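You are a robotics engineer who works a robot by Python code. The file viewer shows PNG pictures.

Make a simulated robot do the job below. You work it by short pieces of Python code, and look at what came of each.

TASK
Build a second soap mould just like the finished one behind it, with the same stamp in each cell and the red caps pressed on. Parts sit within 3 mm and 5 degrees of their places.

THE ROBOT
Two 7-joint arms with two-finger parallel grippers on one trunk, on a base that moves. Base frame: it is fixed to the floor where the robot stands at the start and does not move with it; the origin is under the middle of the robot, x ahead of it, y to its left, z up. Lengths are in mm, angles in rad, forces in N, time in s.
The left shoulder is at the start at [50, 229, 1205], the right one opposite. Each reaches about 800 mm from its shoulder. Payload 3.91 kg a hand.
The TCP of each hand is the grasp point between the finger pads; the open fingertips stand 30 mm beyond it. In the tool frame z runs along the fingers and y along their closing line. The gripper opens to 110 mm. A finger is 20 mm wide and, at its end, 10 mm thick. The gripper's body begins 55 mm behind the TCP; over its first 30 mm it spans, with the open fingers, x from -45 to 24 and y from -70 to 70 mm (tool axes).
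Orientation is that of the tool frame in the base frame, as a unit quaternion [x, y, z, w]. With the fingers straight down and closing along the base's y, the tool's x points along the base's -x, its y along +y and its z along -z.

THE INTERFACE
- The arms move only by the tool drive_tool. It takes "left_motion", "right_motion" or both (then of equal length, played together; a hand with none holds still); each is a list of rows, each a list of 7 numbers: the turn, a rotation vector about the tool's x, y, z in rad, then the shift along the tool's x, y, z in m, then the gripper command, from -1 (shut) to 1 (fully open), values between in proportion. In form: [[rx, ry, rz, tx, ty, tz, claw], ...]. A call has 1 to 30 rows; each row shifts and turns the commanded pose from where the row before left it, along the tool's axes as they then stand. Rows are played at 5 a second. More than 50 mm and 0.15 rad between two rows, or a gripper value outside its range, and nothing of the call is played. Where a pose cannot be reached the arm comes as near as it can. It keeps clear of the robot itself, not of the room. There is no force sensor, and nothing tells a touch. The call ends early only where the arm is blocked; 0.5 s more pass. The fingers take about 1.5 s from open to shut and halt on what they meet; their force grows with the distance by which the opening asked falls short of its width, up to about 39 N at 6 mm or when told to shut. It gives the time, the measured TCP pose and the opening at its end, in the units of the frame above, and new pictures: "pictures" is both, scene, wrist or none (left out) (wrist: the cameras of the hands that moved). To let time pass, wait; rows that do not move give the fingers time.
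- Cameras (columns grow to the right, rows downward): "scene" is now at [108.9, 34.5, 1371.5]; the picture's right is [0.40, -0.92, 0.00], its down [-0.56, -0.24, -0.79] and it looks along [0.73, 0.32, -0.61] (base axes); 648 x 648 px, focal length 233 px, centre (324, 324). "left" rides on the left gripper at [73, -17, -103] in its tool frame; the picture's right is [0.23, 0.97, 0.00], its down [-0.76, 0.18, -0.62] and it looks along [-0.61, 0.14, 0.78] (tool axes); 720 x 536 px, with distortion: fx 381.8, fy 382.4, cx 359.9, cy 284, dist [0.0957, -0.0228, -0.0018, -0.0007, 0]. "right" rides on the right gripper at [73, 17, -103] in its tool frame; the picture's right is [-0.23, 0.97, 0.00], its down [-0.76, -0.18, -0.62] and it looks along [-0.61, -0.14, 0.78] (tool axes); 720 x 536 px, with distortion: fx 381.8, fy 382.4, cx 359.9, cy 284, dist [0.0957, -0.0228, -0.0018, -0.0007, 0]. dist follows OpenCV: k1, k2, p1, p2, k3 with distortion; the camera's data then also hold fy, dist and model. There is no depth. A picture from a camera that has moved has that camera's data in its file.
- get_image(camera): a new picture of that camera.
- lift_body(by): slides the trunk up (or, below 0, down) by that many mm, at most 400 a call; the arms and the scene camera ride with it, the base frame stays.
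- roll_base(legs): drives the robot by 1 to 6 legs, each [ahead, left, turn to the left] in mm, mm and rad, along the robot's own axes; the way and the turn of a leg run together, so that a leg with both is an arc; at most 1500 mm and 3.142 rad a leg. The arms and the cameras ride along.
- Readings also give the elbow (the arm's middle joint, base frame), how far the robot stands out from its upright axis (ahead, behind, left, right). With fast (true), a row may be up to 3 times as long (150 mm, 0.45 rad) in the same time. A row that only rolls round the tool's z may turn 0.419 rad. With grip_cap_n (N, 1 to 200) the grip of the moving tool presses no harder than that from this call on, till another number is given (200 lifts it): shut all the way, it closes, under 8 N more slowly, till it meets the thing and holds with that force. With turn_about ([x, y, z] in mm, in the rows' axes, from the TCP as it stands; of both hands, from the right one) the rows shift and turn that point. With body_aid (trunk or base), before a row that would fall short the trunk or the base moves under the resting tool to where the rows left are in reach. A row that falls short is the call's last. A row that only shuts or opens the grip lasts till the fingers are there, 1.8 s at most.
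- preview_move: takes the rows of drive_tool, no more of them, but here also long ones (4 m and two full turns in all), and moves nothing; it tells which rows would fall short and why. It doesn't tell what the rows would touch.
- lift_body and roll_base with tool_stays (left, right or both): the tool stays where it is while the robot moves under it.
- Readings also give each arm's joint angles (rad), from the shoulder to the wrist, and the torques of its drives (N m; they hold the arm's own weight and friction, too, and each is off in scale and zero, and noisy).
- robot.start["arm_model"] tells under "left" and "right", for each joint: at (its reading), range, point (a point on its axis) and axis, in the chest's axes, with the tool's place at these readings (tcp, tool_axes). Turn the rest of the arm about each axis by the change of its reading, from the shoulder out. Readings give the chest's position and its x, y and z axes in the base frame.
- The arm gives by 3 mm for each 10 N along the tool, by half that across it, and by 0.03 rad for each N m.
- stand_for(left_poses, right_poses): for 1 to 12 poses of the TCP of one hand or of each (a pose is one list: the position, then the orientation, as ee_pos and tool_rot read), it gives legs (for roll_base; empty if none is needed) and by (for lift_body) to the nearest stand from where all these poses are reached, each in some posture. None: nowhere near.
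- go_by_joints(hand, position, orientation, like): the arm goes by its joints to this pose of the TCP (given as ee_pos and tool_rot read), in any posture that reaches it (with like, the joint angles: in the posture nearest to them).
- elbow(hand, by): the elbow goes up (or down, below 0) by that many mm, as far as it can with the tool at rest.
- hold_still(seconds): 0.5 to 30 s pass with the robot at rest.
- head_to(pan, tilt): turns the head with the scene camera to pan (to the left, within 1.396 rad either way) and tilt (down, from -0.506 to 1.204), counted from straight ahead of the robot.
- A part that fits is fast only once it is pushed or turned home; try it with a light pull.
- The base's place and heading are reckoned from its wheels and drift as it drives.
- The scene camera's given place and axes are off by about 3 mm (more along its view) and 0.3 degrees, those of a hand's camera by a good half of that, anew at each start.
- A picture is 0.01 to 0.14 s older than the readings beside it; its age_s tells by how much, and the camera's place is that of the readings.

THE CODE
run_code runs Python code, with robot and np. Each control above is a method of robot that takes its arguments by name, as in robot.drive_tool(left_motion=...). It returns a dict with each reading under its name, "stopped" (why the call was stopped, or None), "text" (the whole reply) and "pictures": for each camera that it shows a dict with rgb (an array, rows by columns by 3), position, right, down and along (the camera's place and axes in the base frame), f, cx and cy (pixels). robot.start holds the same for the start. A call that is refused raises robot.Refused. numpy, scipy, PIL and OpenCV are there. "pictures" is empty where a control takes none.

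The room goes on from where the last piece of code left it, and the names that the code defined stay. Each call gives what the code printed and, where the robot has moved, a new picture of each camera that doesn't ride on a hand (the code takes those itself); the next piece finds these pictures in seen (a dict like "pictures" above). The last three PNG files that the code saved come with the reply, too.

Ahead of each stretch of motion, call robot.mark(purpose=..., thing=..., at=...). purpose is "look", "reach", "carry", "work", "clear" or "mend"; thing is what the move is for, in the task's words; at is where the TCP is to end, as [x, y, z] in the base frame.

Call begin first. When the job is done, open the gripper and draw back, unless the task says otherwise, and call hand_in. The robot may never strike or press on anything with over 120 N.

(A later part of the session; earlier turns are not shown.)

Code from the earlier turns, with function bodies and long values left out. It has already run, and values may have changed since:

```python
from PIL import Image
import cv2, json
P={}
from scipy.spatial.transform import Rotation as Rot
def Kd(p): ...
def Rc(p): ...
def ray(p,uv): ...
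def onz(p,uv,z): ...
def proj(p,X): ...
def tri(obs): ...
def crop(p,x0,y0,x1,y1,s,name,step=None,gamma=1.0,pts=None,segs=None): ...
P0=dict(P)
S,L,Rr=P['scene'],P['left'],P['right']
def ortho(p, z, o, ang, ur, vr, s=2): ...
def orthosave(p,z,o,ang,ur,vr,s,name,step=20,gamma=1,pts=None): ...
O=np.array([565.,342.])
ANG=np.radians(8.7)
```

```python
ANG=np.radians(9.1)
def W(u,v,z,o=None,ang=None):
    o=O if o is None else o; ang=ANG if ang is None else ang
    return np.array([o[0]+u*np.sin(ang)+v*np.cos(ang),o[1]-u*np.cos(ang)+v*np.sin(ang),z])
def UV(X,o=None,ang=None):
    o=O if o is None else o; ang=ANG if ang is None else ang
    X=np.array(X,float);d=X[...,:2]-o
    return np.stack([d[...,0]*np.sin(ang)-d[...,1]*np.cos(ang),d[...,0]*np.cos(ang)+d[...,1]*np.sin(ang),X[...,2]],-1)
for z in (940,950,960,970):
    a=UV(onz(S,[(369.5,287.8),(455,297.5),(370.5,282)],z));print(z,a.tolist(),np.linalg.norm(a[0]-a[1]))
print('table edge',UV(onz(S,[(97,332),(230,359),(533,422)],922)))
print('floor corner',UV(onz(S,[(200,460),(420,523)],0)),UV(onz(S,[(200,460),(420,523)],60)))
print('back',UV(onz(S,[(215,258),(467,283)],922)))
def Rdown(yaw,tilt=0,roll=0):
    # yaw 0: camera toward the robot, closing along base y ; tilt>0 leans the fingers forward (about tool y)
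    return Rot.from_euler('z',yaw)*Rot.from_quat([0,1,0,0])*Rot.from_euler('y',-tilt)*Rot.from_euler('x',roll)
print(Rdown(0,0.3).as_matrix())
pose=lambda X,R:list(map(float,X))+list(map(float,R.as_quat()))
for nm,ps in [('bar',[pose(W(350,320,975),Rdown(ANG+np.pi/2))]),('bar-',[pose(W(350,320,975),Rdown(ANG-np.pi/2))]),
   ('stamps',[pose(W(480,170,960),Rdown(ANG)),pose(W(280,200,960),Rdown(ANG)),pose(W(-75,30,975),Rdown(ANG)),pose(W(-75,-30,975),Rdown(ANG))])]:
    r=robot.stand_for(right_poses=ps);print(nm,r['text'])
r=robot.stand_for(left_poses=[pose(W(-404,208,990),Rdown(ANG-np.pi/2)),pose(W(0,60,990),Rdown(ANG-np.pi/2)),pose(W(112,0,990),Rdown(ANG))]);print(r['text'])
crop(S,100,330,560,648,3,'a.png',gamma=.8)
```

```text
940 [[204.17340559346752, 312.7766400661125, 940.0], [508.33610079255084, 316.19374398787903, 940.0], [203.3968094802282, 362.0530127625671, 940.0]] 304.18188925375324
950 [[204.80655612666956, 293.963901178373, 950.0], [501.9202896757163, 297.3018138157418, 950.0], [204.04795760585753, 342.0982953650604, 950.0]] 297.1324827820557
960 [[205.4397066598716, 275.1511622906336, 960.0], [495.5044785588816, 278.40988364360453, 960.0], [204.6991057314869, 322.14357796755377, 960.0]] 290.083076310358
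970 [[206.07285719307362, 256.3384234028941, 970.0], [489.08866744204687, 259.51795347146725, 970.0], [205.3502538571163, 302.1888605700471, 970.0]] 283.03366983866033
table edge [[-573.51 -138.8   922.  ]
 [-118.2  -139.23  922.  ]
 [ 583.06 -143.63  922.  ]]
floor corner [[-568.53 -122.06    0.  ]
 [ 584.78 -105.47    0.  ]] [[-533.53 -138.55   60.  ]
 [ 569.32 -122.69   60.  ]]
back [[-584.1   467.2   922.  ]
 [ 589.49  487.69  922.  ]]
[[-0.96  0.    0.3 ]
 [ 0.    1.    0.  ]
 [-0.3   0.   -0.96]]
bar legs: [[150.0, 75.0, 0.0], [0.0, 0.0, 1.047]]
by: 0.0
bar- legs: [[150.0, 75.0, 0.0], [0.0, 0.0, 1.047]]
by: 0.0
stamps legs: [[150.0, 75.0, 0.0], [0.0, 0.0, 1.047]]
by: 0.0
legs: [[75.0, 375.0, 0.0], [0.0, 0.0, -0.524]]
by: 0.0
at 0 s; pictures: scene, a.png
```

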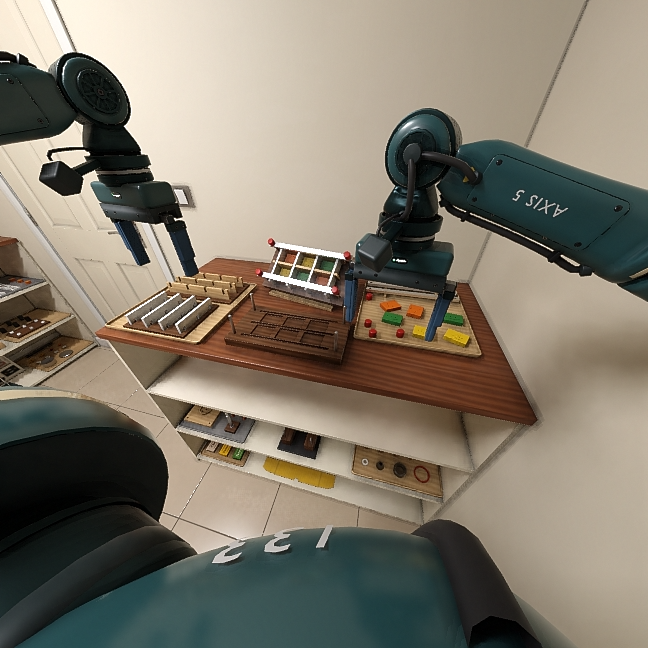

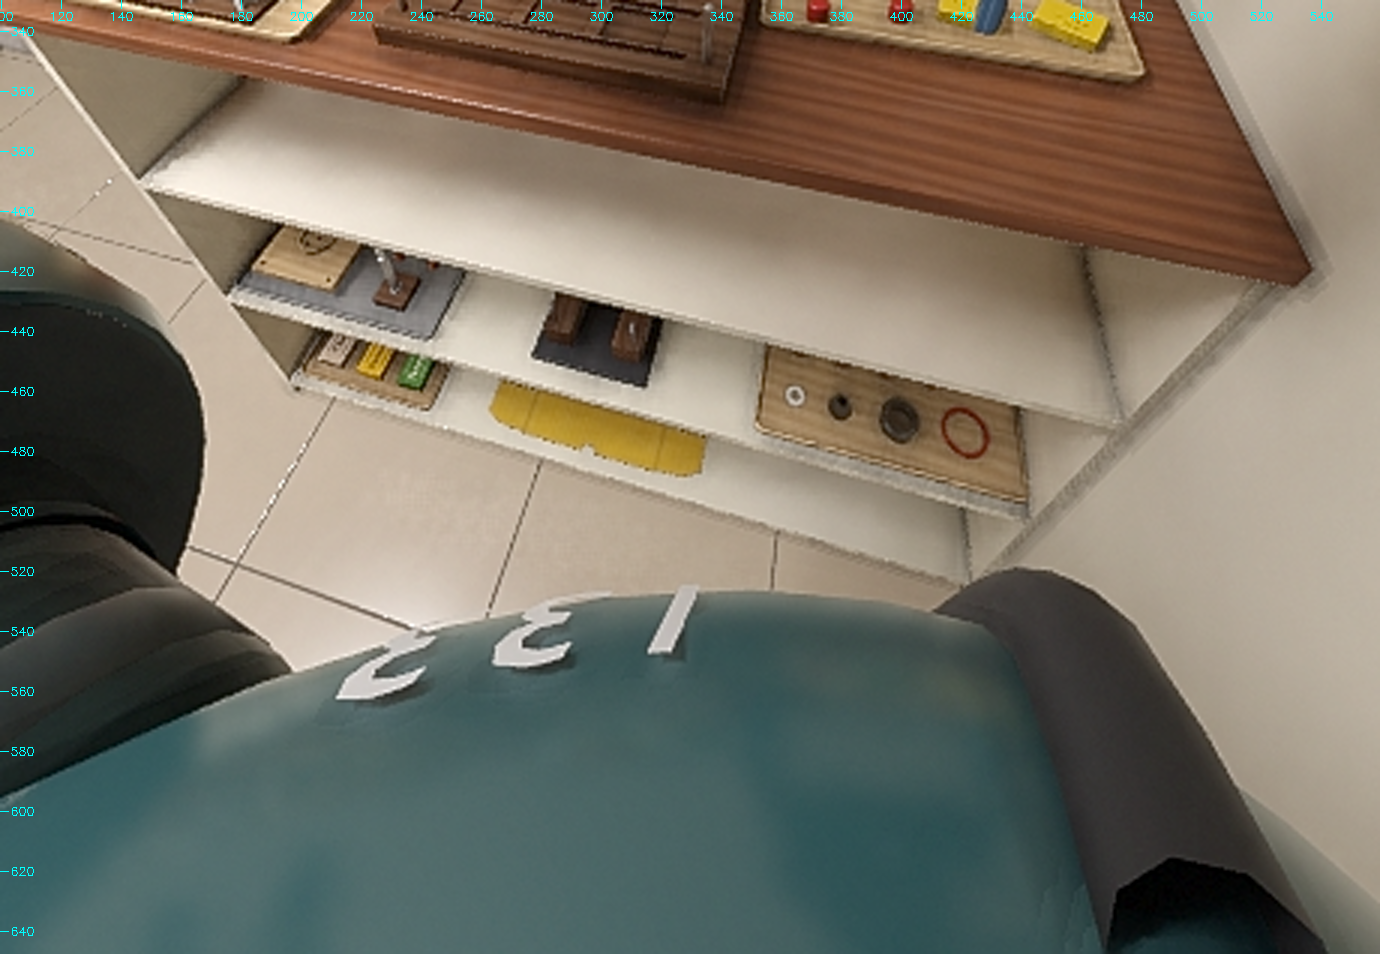

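```python
AM=robot.start['arm_model']
def rodr(a,t):
    K=np.array([[0,-a[2],a[1]],[a[2],0,-a[0]],[-a[1],a[0],0]]);return np.eye(3)+np.sin(t)*K+(1-np.cos(t))*K@K
class Arm:
    def __init__(s,h):
        m=AM[h];s.at=np.array(m['at']);s.rg=np.array(m['range']);s.pt=np.array(m['point']);s.ax=np.array(m['axis']);s.ax/=np.linalg.norm(s.ax,axis=1)[:,None]
        s.tcp=np.array(m['tcp']);s.R=Rot.from_matrix(np.array(m['tool_axes']).T).as_matrix()
    def fk(s,q):
        R=np.eye(3);t=np.zeros(3);pts=[];axs=[]
        for i in range(7):
            pts.append(R@s.pt[i]+t);axs.append(R@s.ax[i])
            Ri=rodr(s.ax[i],q[i]-s.at[i]);t=t+R@(s.pt[i]-Ri@s.pt[i]);R=R@Ri
        return R@s.tcp+t,R@s.R,np.array(pts),np.array(axs)
    def ik(s,X,R,q0,it=80):
        q=np.array(q0,float);mid=s.rg.mean(1);half=(s.rg[:,1]-s.rg[:,0])/2
        for k in range(it):
            p,Rq,pts,axs=s.fk(q)
            e=np.r_[(X-p)/300,Rot.from_matrix(R@Rq.T).as_rotvec()]
            J=np.r_[np.cross(axs,p-pts).T/300,axs.T]
            Ji=J.T@np.linalg.inv(J@J.T+1e-4*np.eye(6))
            x=(q-mid)/half
            g=-0.5*x**7/half
            dq=Ji@e+(np.eye(7)-Ji@J)@g*(k<it-10)
            dq*=min(1,0.25/max(np.abs(dq).max(),1e-9))
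            q=np.clip(q+dq,s.rg[:,0],s.rg[:,1])
        p,Rq,pts,axs=s.fk(q)
        err=np.linalg.norm(X-p)+300*Rot.from_matrix(R@Rq.T).magnitude()
        return q,err,np.minimum(q-s.rg[:,0],s.rg[:,1]-q).min(),pts
ARM={h:Arm(h) for h in ('left','right')}
def test(h,su,sv,hd,zc,poses,q0=None):
    c=W(su,sv,zc);Rb=Rot.from_euler('z',ANG+np.radians(hd)).as_matrix()
    A=ARM[h];q=A.at if q0 is None else q0
    for nm,u,v,z,yaw in poses:
        X=Rb.T@(W(u,v,z)-c);R=Rb.T@Rdown(ANG+np.radians(yaw)).as_matrix()
        q,err,mg,pts=A.ik(X,R,q)
        print(f'{nm:8s} yaw{yaw:5.0f} err{err:6.1f} mg{mg:5.2f}',q,'elbow uvz',UV(Rb@pts[3]+c).round(0))
ps=[('pk',-75,30,975,0),('pk',-75,-30,975,0),('pk',75,-30,975,0),('st',280,190,960,30),('st',480,170,960,0),('st',470,80,960,-25),('st',360,190,960,80),('bar',352,340,970,90),('bar',0,-60,1000,90),('cap',-148,-60,1020,0),('cap',148,-60,1020,0),('cap',148,60,1020,0),('cap',235,30,960,0),('bar',352,340,970,-90),('bar',0,-60,1000,-90)]
for st in [(150,-455,50,1205),(150,-455,60,1250)]:
    print(st);test('right',*st,ps)
```

```text
(150, -455, 50, 1205)
pk       yaw    0 err   0.0 mg 0.58 [ 1.59  0.81 -1.73  1.68 -1.57  1.43 -1.4 ] elbow uvz [ 221.   61. 1207.]
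pk       yaw    0 err   0.0 mg 0.59 [ 1.62  0.77 -1.75  1.84 -1.58  1.41 -1.2 ] elbow uvz [ 208.   59. 1212.]
pk       yaw    0 err   0.0 mg 0.22 [ 1.51  1.28 -1.66  2.29 -1.68  1.47 -1.25] elbow uvz [ 364.   45. 1197.]
st       yaw   30 err   0.0 mg 0.14 [ 1.22  1.72 -1.45  1.66 -1.54  1.34 -2.86] elbow uvz [ 477.  -27. 1217.]
st       yaw    0 err   0.0 mg 0.13 [ 1.3   2.07 -1.66  1.49 -1.41  1.26 -2.87] elbow uvz [ 537. -112. 1237.]
st       yaw  -25 err   0.0 mg 0.26 [ 1.03  2.31 -1.64  1.87 -1.34  1.02 -2.34] elbow uvz [ 543. -168. 1303.]
st       yaw   80 err 281.0 mg 0.00 [ 1.38  1.87 -1.62  1.61 -1.52  1.34 -3.  ] elbow uvz [ 508.  -63. 1218.]
bar      yaw   90 err 472.6 mg 0.00 [ 1.36  1.31 -1.45  0.57 -1.53  1.48 -3.  ] elbow uvz [ 372.   41. 1186.]
bar      yaw   90 err   0.0 mg 0.34 [ 1.67  0.98 -1.74  2.17 -1.57  1.47 -2.65] elbow uvz [ 273.   63. 1220.]
cap      yaw    0 err   0.0 mg 0.58 [ 1.74  0.52 -1.79  1.63 -1.43  1.43 -1.18] elbow uvz [ 135.   34. 1249.]
cap      yaw    0 err  18.8 mg 0.00 [ 1.56  1.57 -1.53  2.51 -1.55  1.58 -1.29] elbow uvz [ 442.    4. 1205.]
cap      yaw    0 err   0.0 mg 0.37 [ 1.42  1.57 -1.4   2.14 -1.56  1.59 -1.7 ] elbow uvz [ 443.    3. 1205.]
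cap      yaw    0 err   0.0 mg 0.21 [ 1.02  1.9  -1.35  2.31 -1.65  1.23 -1.83] elbow uvz [ 503.  -61. 1251.]
bar      yaw  -90 err   0.0 mg 0.52 [ 1.32  1.3  -1.37  0.57 -1.57  1.49 -1.44] elbow uvz [ 372.   41. 1184.]
bar      yaw  -90 err   0.0 mg 0.34 [ 1.66  0.98 -1.72  2.17 -1.58  1.48  0.49] elbow uvz [ 273.   63. 1218.]
(150, -455, 60, 1250)
pk       yaw    0 err   0.0 mg 0.61 [ 1.39  1.09 -1.62  1.83 -1.7   1.39 -1.34] elbow uvz [ 217.   78. 1221.]
pk       yaw    0 err   0.0 mg 0.53 [ 1.41  1.04 -1.66  1.98 -1.74  1.39 -1.13] elbow uvz [ 200.   77. 1221.]
pk       yaw    0 err   0.0 mg 0.13 [ 1.14  1.55 -1.49  2.38 -1.84  1.33 -1.23] elbow uvz [ 355.   48. 1241.]
st       yaw   30 err   0.0 mg 0.08 [ 1.13  1.95 -1.64  1.68 -1.45  1.08 -2.92] elbow uvz [ 445.  -19. 1289.]
st       yaw    0 err   0.0 mg 0.02 [ 1.44  2.26 -1.9   1.42 -1.41  1.16 -2.98] elbow uvz [ 505. -105. 1268.]
st       yaw  -25 err   0.0 mg 0.20 [ 0.86  2.37 -1.94  1.8  -1.07  0.67 -2.58] elbow uvz [ 477. -113. 1380.]
st       yaw   80 err 304.3 mg 0.00 [ 1.52  2.11 -1.87  1.59 -1.55  1.23 -3.  ] elbow uvz [ 483.  -65. 1251.]
bar      yaw   90 err 493.7 mg 0.00 [ 1.35  1.54 -1.86  0.62 -1.15  1.28 -3.  ] elbow uvz [ 353.   50. 1238.]
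bar      yaw   90 err   0.0 mg 0.22 [ 1.45  1.25 -1.68  2.3  -1.74  1.43 -2.6 ] elbow uvz [ 265.   76. 1234.]
cap      yaw    0 err   0.0 mg 0.58 [ 1.6   0.79 -1.74  1.81 -1.58  1.42 -1.08] elbow uvz [ 123.   63. 1254.]
cap      yaw    0 err  84.1 mg 0.00 [ 1.14  1.92 -1.43  2.51 -1.74  1.32 -1.34] elbow uvz [ 437.  -12. 1289.]
cap      yaw    0 err   0.0 mg 0.28 [ 0.95  1.9  -1.23  2.23 -1.57  1.25 -1.73] elbow uvz [ 426.   -5. 1304.]
cap      yaw    0 err   0.0 mg 0.19 [ 0.71  2.11 -1.47  2.32 -1.72  0.8  -1.81] elbow uvz [ 439.  -39. 1360.]
bar      yaw  -90 err   0.0 mg 0.58 [ 0.77  1.54 -1.22  0.62 -1.21  1.3  -1.5 ] elbow uvz [ 354.   49. 1234.]
bar      yaw  -90 err   0.0 mg 0.21 [ 1.17  1.24 -1.36  2.3  -1.78  1.53  0.52] elbow uvz [ 269.   72. 1208.]
at 0 s; pictures: none, as the robot has not moved
```

```python
obj=np.array([[-148,-60,0],[148,-60,0],[-148,60,0],[148,60,0.]])
img=np.array([(257.7,270.8),(334.3,289),(269.8,240.3),(346.2,253.8)])
K,d=Kd(S)
n,rv,tv,er=cv2.solvePnPGeneric(obj,img,K,d,flags=cv2.SOLVEPNP_IPPE)
for r_,t_,e_ in zip(rv,tv,er):
    Rm=Rc(S).T@cv2.Rodrigues(r_)[0];T=Rc(S).T@t_.ravel()+S['position']
    print(e_,UV(T),'normal',UV(T+Rm[:,2])-UV(T),'u axis',UV(T+Rm[:,0])-UV(T));print(UV(obj@Rm.T+T))
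print('left shelf',UV(onz(S,[(97,347),(10,392)],0)))
ps=[('look',20,80,1150,10),('st',280,190,960,30),('pk',-75,30,975,0),('pk',-75,-30,975,0),('pk',75,-30,975,0),('st',480,170,960,0),('st',470,80,960,-25),('st',360,190,960,80),('st',360,190,960,-100),('st',280,190,960,-150),('pk',-75,30,975,-180),('pk',-75,30,975,-90)]
for st in [(70,-465,22,1205)]:
    print(st);test('right',*st,ps)
```

```text
[0.09] [ -31.7   200.55 1061.41] normal [-0.14 -0.67  0.73] u axis [ 0.98 -0.21 -0.  ]
[[-185.66  187.93 1020.91]
 [ 104.02  127.11 1020.28]
 [-167.42  273.98 1102.54]
 [ 122.27  213.16 1101.91]]
[2.51] [  -5.46  191.89 1059.97] normal [ 0.67 -0.74 -0.11] u axis [ 0.66  0.65 -0.38]
[[-123.88   84.75 1061.35]
 [  70.52  277.31  948.47]
 [ -81.45  106.47 1171.48]
 [ 112.96  299.03 1058.6 ]]
left shelf [[-2021.94   442.12     0.  ]
 [-2153.78   -67.07     0.  ]]
(70, -465, 22, 1205)
look     yaw   10 err   0.0 mg 0.41 [ 2.03  0.5  -1.86  1.37 -1.17  1.6  -2.12] elbow uvz [ 292.  -47. 1324.]
st       yaw   30 err  23.9 mg 0.00 [ 1.5   1.   -1.64  1.2  -1.56  1.43 -3.  ] elbow uvz [ 427.  -69. 1191.]
pk       yaw    0 err   0.0 mg 0.60 [ 1.61  0.3  -1.76  1.37 -1.5   1.41 -1.69] elbow uvz [ 217.  -26. 1212.]
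pk       yaw    0 err   0.0 mg 0.62 [ 1.63  0.31 -1.78  1.59 -1.51  1.38 -1.49] elbow uvz [ 221.  -26. 1220.]
pk       yaw    0 err   0.0 mg 0.50 [ 1.62  0.8  -1.77  2.02 -1.61  1.41 -1.54] elbow uvz [ 372.  -42. 1213.]
st       yaw    0 err   5.4 mg 0.00 [ 1.42  1.29 -1.56  1.03 -1.54  1.44 -3.  ] elbow uvz [ 496. -128. 1190.]
st       yaw  -25 err   0.0 mg 0.62 [ 1.23  1.6  -1.41  1.54 -1.56  1.39 -2.37] elbow uvz [ 547. -206. 1204.]
st       yaw   80 err 339.7 mg 0.00 [ 1.44  1.12 -1.55  1.14 -1.58  1.45 -3.  ] elbow uvz [ 459.  -92. 1185.]
st       yaw -100 err   0.0 mg 0.57 [ 1.47  1.12 -1.6   1.14 -1.56  1.44 -0.99] elbow uvz [ 458.  -91. 1189.]
st       yaw -150 err   0.0 mg 0.57 [ 1.5   1.   -1.65  1.2  -1.56  1.43  0.06] elbow uvz [ 427.  -69. 1191.]
pk       yaw -180 err   0.0 mg 0.60 [ 1.61  0.29 -1.76  1.37 -1.5   1.41  1.45] elbow uvz [ 217.  -26. 1213.]
pk       yaw  -90 err   0.0 mg 0.60 [ 1.61  0.29 -1.76  1.37 -1.49  1.4  -0.12] elbow uvz [ 216.  -26. 1214.]
at 0 s; pictures: none, as the robot has not moved
```

```python
LAST=robot.start
def leg_to(su,sv,hd,cur):
    x,y,h=cur;T=W(su,sv,0)[:2];th=ANG+np.radians(hd)-h
    d=np.array([[np.cos(h),np.sin(h)],[-np.sin(h),np.cos(h)]])@(T-[x,y])
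    V=np.eye(2) if abs(th)<1e-6 else np.array([[np.sin(th),-(1-np.cos(th))],[1-np.cos(th),np.sin(th)]])/th
    a=np.linalg.solve(V,d);return [float(a[0]),float(a[1]),float(th)]
lg=leg_to(10,-468,35,robot.start['robot x, y, heading']);print(lg)
robot.mark(purpose='reach',thing='stamps',at=W(300,120,1000).tolist())
r=robot.roll_base(legs=[lg]);LAST=r;print(r['text'])
x,y,h=r['robot x, y, heading'];print(UV([x,y,0]),np.degrees(h-ANG))
V1={c:robot.get_image(camera=c)['pictures'][c] for c in ('scene','right')}
Image.fromarray(V1['right']['rgb']).save('r.png')
```

```text
[197.22046386547171, 205.40270785807695, 0.7686902001294993]
time_s: 2.8
left_ee_pos: [43.5, 829.4, 1228.5]
left_tool_rot: [-0.384, 0.923, 0.0, 0.0]
left_width: 110.1
left_joint angles: [0.017, 2.046, 0.272, 1.714, 2.093, -1.759, 0.258]
left_joint torques: [5.29, 11.19, 3.29, -2.09, 0.09, -0.05, -0.02]
left_elbow: [-199.5, 665.5, 1350.6]
right_ee_pos: [355.9, 596.7, 1173.8]
right_tool_rot: [-0.383, 0.924, 0.0, -0.001]
right_width: 110.0
right_joint angles: [1.773, 0.03, -1.304, 1.41, -1.407, 1.868, -1.709]
right_joint torques: [12.08, -0.98, 6.13, -0.26, 0.06, 0.32, -0.06]
right_elbow: [509.4, 357.9, 1278.9]
trunk travel left (down, up): [-425.0, 78.0]
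robot x, y, heading: [110.3, 262.9, 0.785]
stands out: [457.0, 295.0, 570.0, 295.0]
chest position: [109.1, 262.7, 1204.7]
chest axes: [[0.7064, 0.7078, -0.0002], [-0.7078, 0.7064, -0.0002], [0.0, 0.0003, 1.0]]
head pan, tilt: [0.408, 0.653]
[   6.19 -461.49    0.  ] 35.87718691776963
at 3 s; pictures: scene, r.png
```

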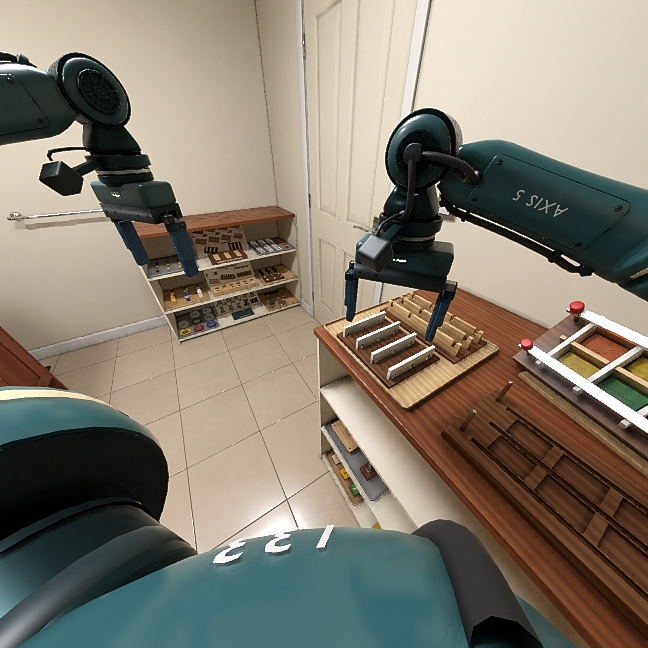

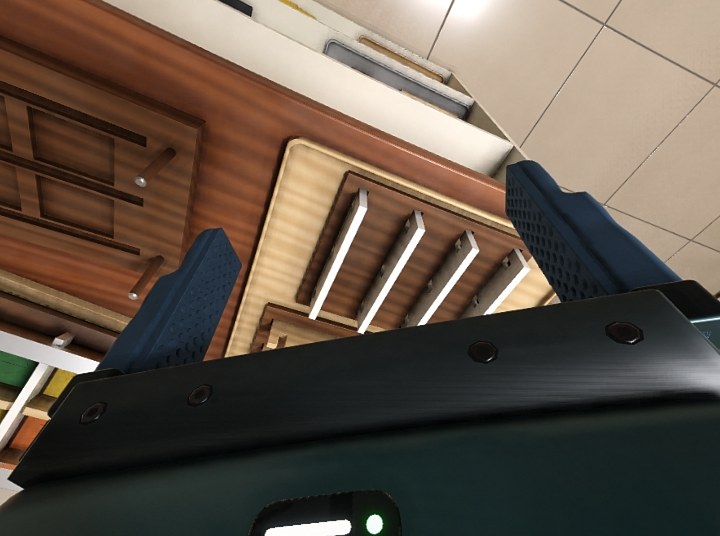

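```python
robot.mark(purpose='look',thing='finished mould and stamps',at=LAST['right_ee_pos'])
r=robot.head_to(pan=-0.85,tilt=0.62);LAST=r
S2=r['pictures']['scene'];print({k:v for k,v in S2.items() if k!='rgb'})
c=proj(S2,W(-32,200,1040)).astype(int);crop(S2,c[0]-80,c[1]-55,c[0]+80,c[1]+55,9,'a.png',gamma=.8)
c=proj(S2,W(350,180,940)).astype(int);crop(S2,c[0]-90,c[1]-55,c[0]+90,c[1]+65,8,'b.png',gamma=.8)
```

```text
{'position': array([ 216.6,  278.1, 1374.2]), 'right': array([-0.06, -1.  ,  0.  ]), 'down': array([-0.58,  0.04, -0.81]), 'along': array([ 0.81, -0.05, -0.58]), 'f': 232.8, 'cx': 324.0, 'cy': 324.0, 'age_s': 0.087}
at 5 s; pictures: scene, a.png, b.png
```

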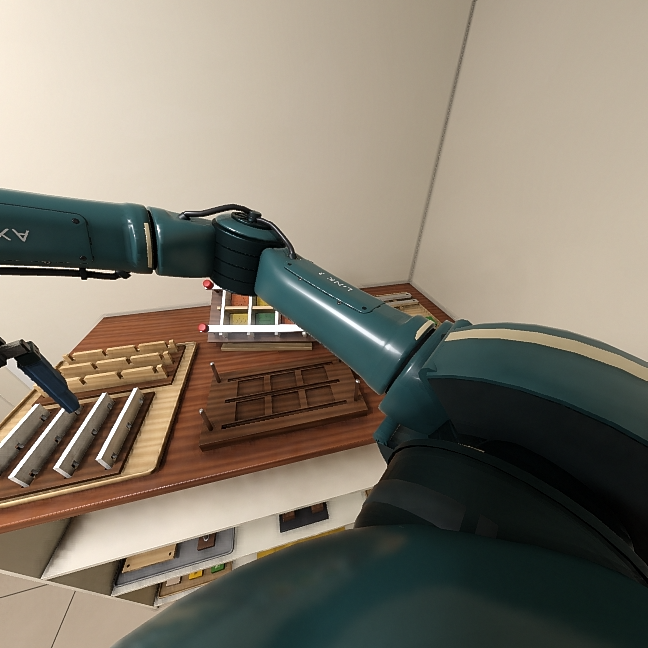

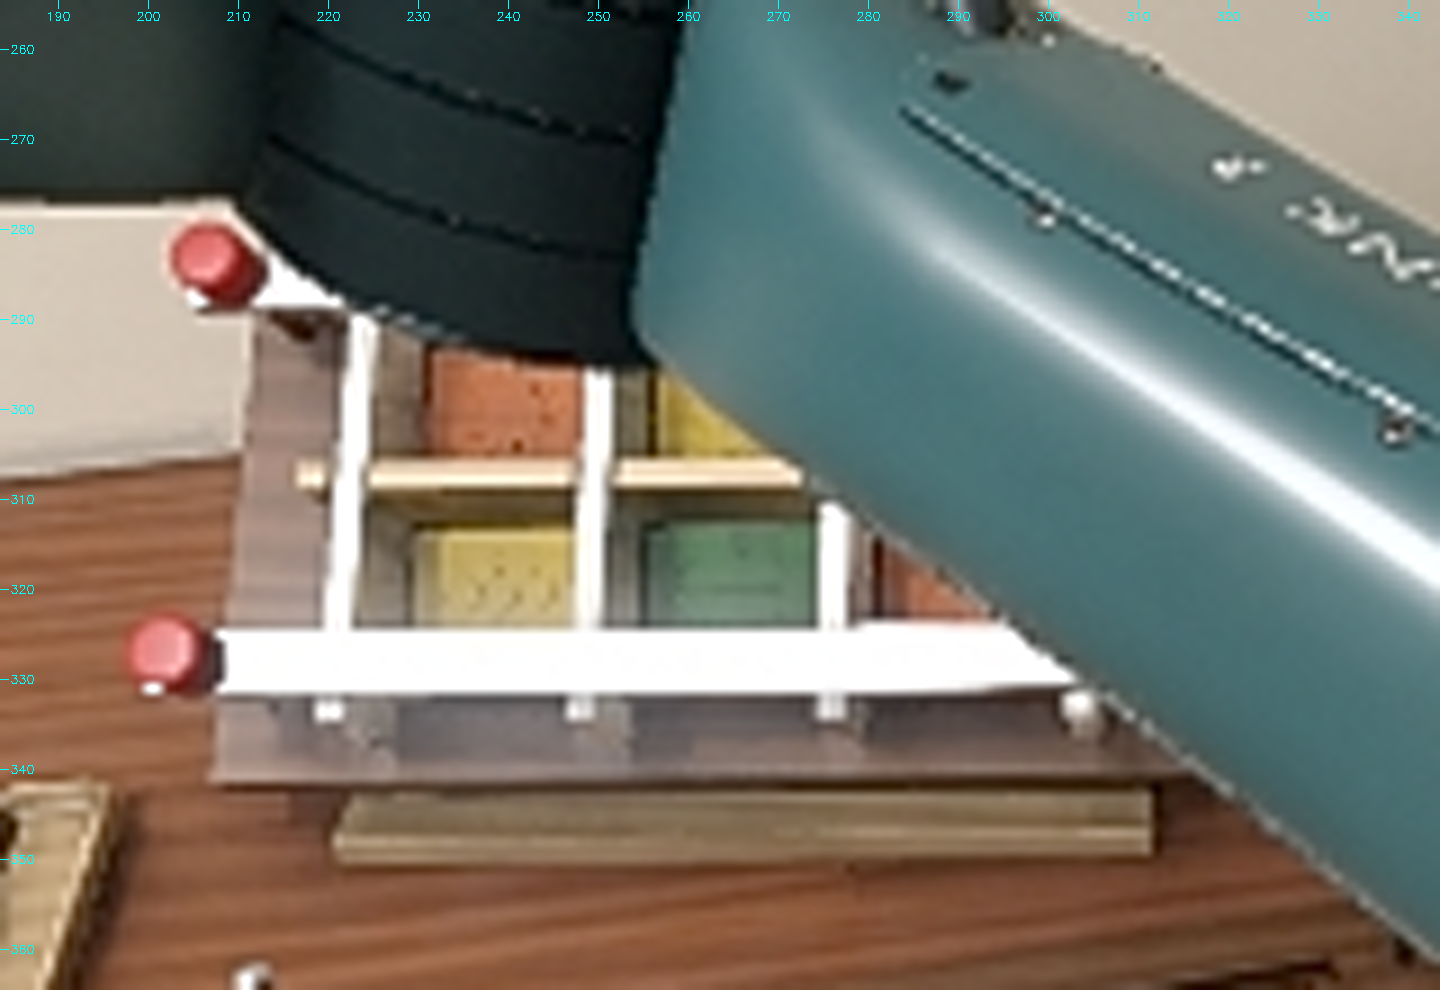

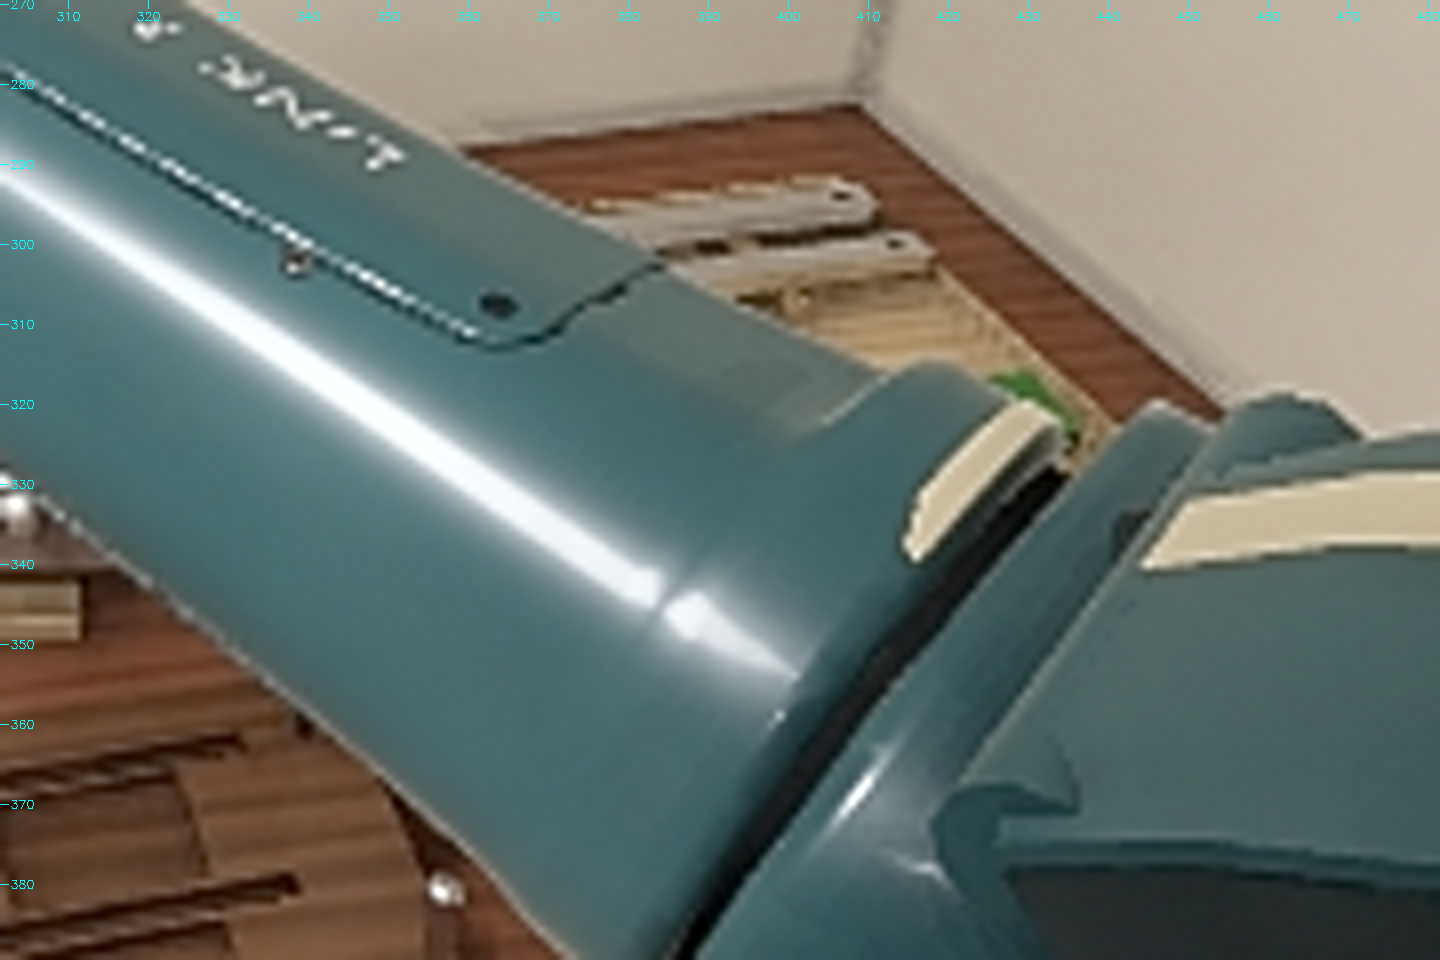

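```python
from scipy.spatial.transform import Slerp
CMD={};GR={'left':1.0,'right':1.0};LOG=[]
def meas(h,r=None):
    r=r or LAST;return np.array(r[h+'_ee_pos'],float),Rot.from_quat(r[h+'_tool_rot'])
for h in ('left','right'): CMD[h]=meas(h)
def g_of(w): return float(np.clip(w/55.-1,-1,1))
def rows_from(h,poses,grips):
    X,R=CMD[h];rows=[]
    for (X2,R2),g in zip(poses,grips):
        rv=(R.inv()*R2).as_rotvec();t=R.inv().apply(X2-X)/1000
        rows.append([float(a) for a in (*rv,*t,g)]);X,R=X2,R2
    return rows
def path(h,wps,vmax=45,wmax=0.135,blend=25,endv=8,startv=15,acc=12):
    # wps: list of (X,R,grip or None[,speed limit on the way to it]); corners are rounded, speed eased
    X,R=CMD[h];g=GR[h]
    Xs=[X];Rs=[R];gs=[g];vs=[]
    for w in wps:
        Xs.append(np.array(w[0],float));Rs.append(w[1]);gs.append(gs[-1] if w[2] is None else w[2]);vs.append(w[3] if len(w)>3 else vmax)
    seg=[max(np.linalg.norm(Xs[i+1]-Xs[i]),(Rs[i].inv()*Rs[i+1]).magnitude()*vmax/wmax,1e-3) for i in range(len(wps))]
    sc=np.r_[0,np.cumsum(seg)];Ltot=sc[-1]
    ss=np.linspace(0,Ltot,max(int(Ltot*2),5));ds=ss[1]-ss[0]
    Xa=np.array(Xs);lin=lambda s:np.stack([np.interp(s,sc,Xa[:,k]) for k in range(3)],-1)
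    Pp=lin(ss)
    for i in range(1,len(sc)-1):
        b=min(blend,seg[i-1]/2,seg[i]/2);m=(ss>sc[i]-b)&(ss<sc[i]+b);t=((ss[m]-sc[i]+b)/(2*b))[:,None]
        Pp[m]=(1-t)**2*lin(sc[i]-b)+2*t*(1-t)*Xa[i]+t*t*lin(sc[i]+b)
    v=np.array(vs,float)[np.clip(np.searchsorted(sc,ss)-1,0,len(vs)-1)];v[0]=min(v[0],startv);v[-1]=min(v[-1],endv)
    for i in range(1,len(v)): v[i]=min(v[i],np.sqrt(v[i-1]**2+2*acc*ds))
    for i in range(len(v)-2,-1,-1): v[i]=min(v[i],np.sqrt(v[i+1]**2+2*acc*ds))
    tt=np.r_[0,np.cumsum(2*ds/(v[1:]+v[:-1]))];n=max(1,int(np.ceil(tt[-1])))
    sr=np.interp(np.arange(1,n+1)*tt[-1]/n,tt,ss);sr[-1]=Ltot
    sl=Slerp(sc,Rot.concatenate(Rs))
    poses=[(np.array([np.interp(s,ss,Pp[:,k]) for k in range(3)]),sl(min(s,Ltot))) for s in sr]
    return poses,[float(np.interp(s,sc,gs)) for s in sr]
def play(h,poses,grips,pics='wrist',quiet=False,**kw):
    global LAST
    for i in range(0,len(poses),30):
        ps,gs=poses[i:i+30],grips[i:i+30];last=i+30>=len(poses)
        a={h+'_motion':rows_from(h,ps,gs)}
        if last and pics!='none': a['pictures']=pics
        r=robot.drive_tool(**a,**kw);LAST=r;CMD[h]=ps[-1];GR[h]=gs[-1]
        if r['stopped']: print('STOPPED',r['stopped']);print(r['text']);break
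    X,R=meas(h);LOG.append((h,CMD[h],r))
    if not quiet: print(f"t={r['time_s']} rows={len(poses)} uvz",UV(X),'err uvz',UV(X)-UV(CMD[h][0]),'rot err deg',np.degrees((R*CMD[h][1].inv()).as_rotvec()),'w',r[h+'_width'],'q',np.array(r[h+'_joint angles']),'elbow',UV(r[h+'_elbow']).round(0),'chest z',r['chest position'][2])
    return r
def go(h,wps,pics='wrist',extra=(),pk={},**kw):
    poses,gs=path(h,wps,**pk)
    for g in extra: poses.append(poses[-1]);gs.append(gs[-1] if g is None else g)
    return play(h,poses,gs,pics,**kw)
def prev(h,wps,**pk):
    poses,gs=path(h,wps,**pk);k=int(np.ceil(len(poses)/30))
    idx=list(range(len(poses)-1,-1,-k))[::-1]
    r=robot.preview_move(**{h+'_motion':rows_from(h,[poses[i] for i in idx],[gs[i] for i in idx])});print(len(poses),r['text'])
def RD(yaw,tilt=0,roll=0): return Rdown(ANG+np.radians(yaw),np.radians(tilt),np.radians(roll))
Rl=RD(-12,24);Xl=W(-45,35,1240)-Rl.apply([73,17,-103]);print(UV(Xl))
prev('right',[(Xl,Rl,None)])
```

```text
[  -5.8   137.68 1175.6 ]
12 every row is in reach
at 5 s; pictures: scene
```

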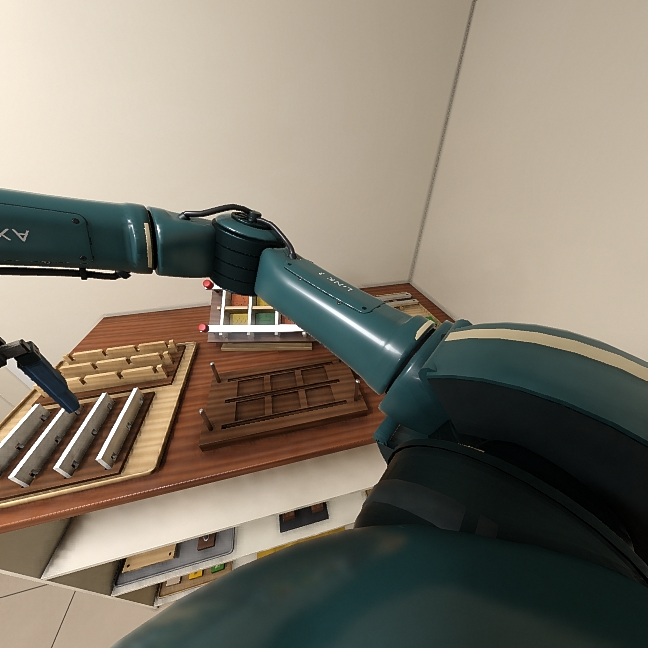

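```python
robot.mark(purpose='look',thing='stamps in the finished mould',at=Xl.tolist())
r=go('right',[(Xl,Rl,None)])
REF=r['pictures']['right']
Image.fromarray(REF['rgb']).save('r.png')
Image.fromarray(REF['rgb'][0:320,130:590][::-1,::-1]).resize((1610,1120),Image.BICUBIC).save('a.png')
```

```text
t=7.4 rows=12 uvz [  -6.95  136.82 1174.7 ] err uvz [-1.15 -0.85 -0.9 ] rot err deg [-0.07  0.1  -0.05] w 110.0 q [ 2.    0.99 -1.67  1.75 -1.72  1.78 -1.62] elbow [ 263.   -3. 1282.] chest z 1204.3
at 7 s; pictures: scene, r.png, a.png
```

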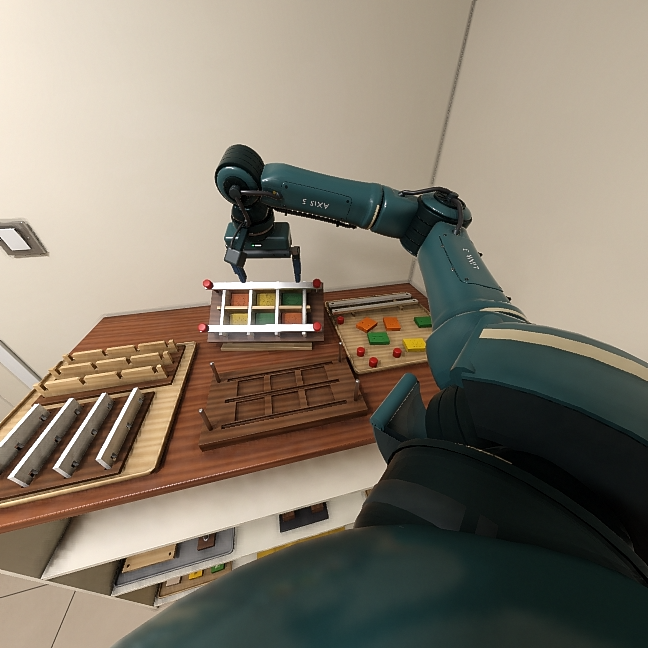

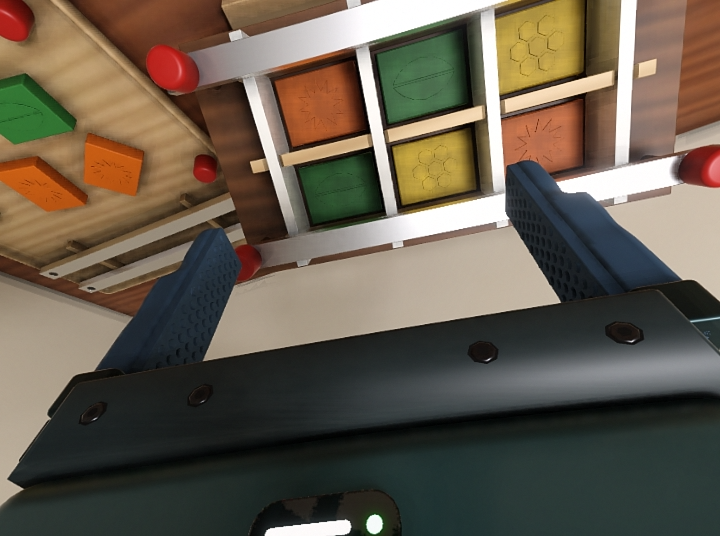

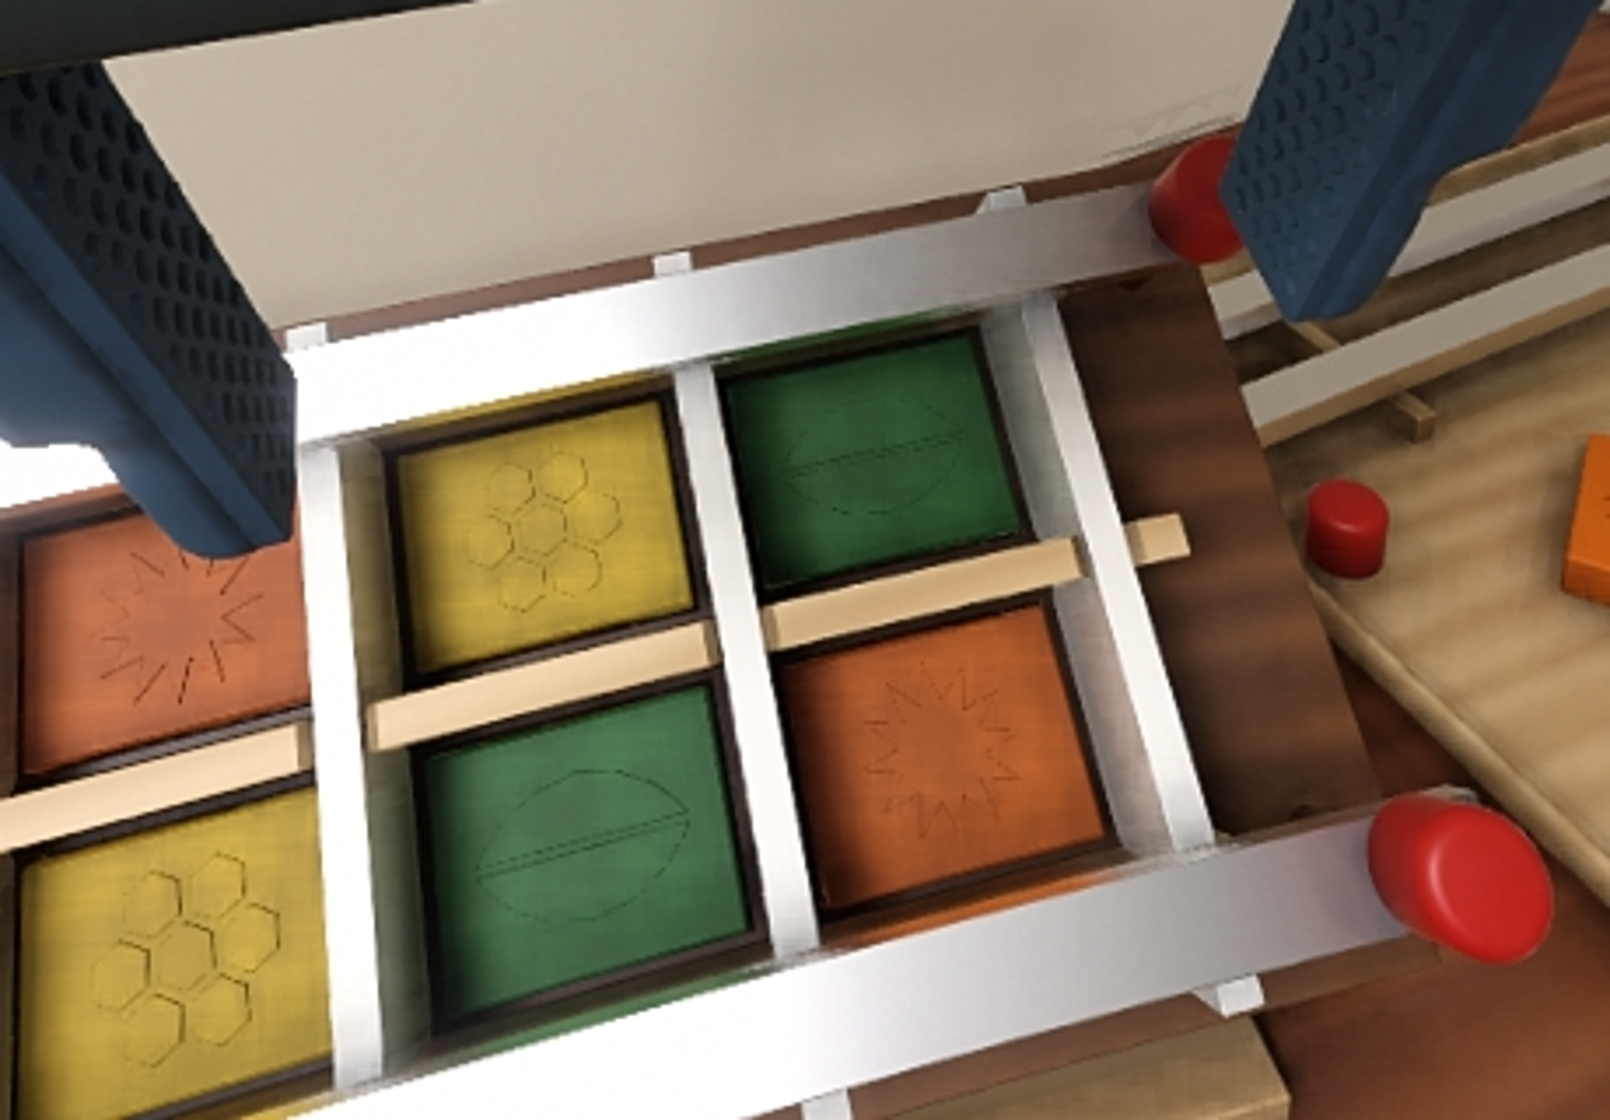

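```python
S3=seen['scene']
MOUNT={'right':(np.array([73,17,-103.]),None),'left':(np.array([73,-17,-103.]),None)}
# nominal mount from readings
for h,lst in (('right',[(REF,LAST)]),('left',[(P0['left'],robot.start)])):
    p,r=lst[0];X,R=meas(h,r);print(h,R.inv().apply(p['position']-X),'\n',np.round(Rc(p)@R.as_matrix(),4).tolist())
X,R=meas('right')
F=np.array([[10,55,30],[-10,55,30],[10,-55,30],[-10,-55,30.]])
pts=proj(REF,X+R.apply(F));print(pts)
crop(REF,480,145,580,245,10,'a.png',pts=pts,gamma=.6)
crop(REF,170,210,270,310,10,'b.png',pts=pts,gamma=.6)
a=orthosave(S3,942,O,ANG,(160,540),(-10,380),2,None,step=50)
b=orthosave(REF,942,O,ANG,(160,540),(-10,380),2,None,step=50)
Image.fromarray(np.hstack([a,b])).save('c.png')
```

```text
right [  71.44   15.89 -104.76] 
 [[-0.2266, 0.974, -0.0007], [-0.7633, -0.1781, -0.621], [-0.605, -0.1402, 0.7838]]
left [  73.07  -17.21 -102.4 ] 
 [[0.2248, 0.9744, -0.0001], [-0.7619, 0.1757, -0.6234], [-0.6074, 0.1402, 0.7819]]
[[507.47 159.22]
 [506.5  209.75]
 [219.69 222.46]
 [241.33 263.08]]
at 7 s; pictures: a.png, b.png, c.png
```

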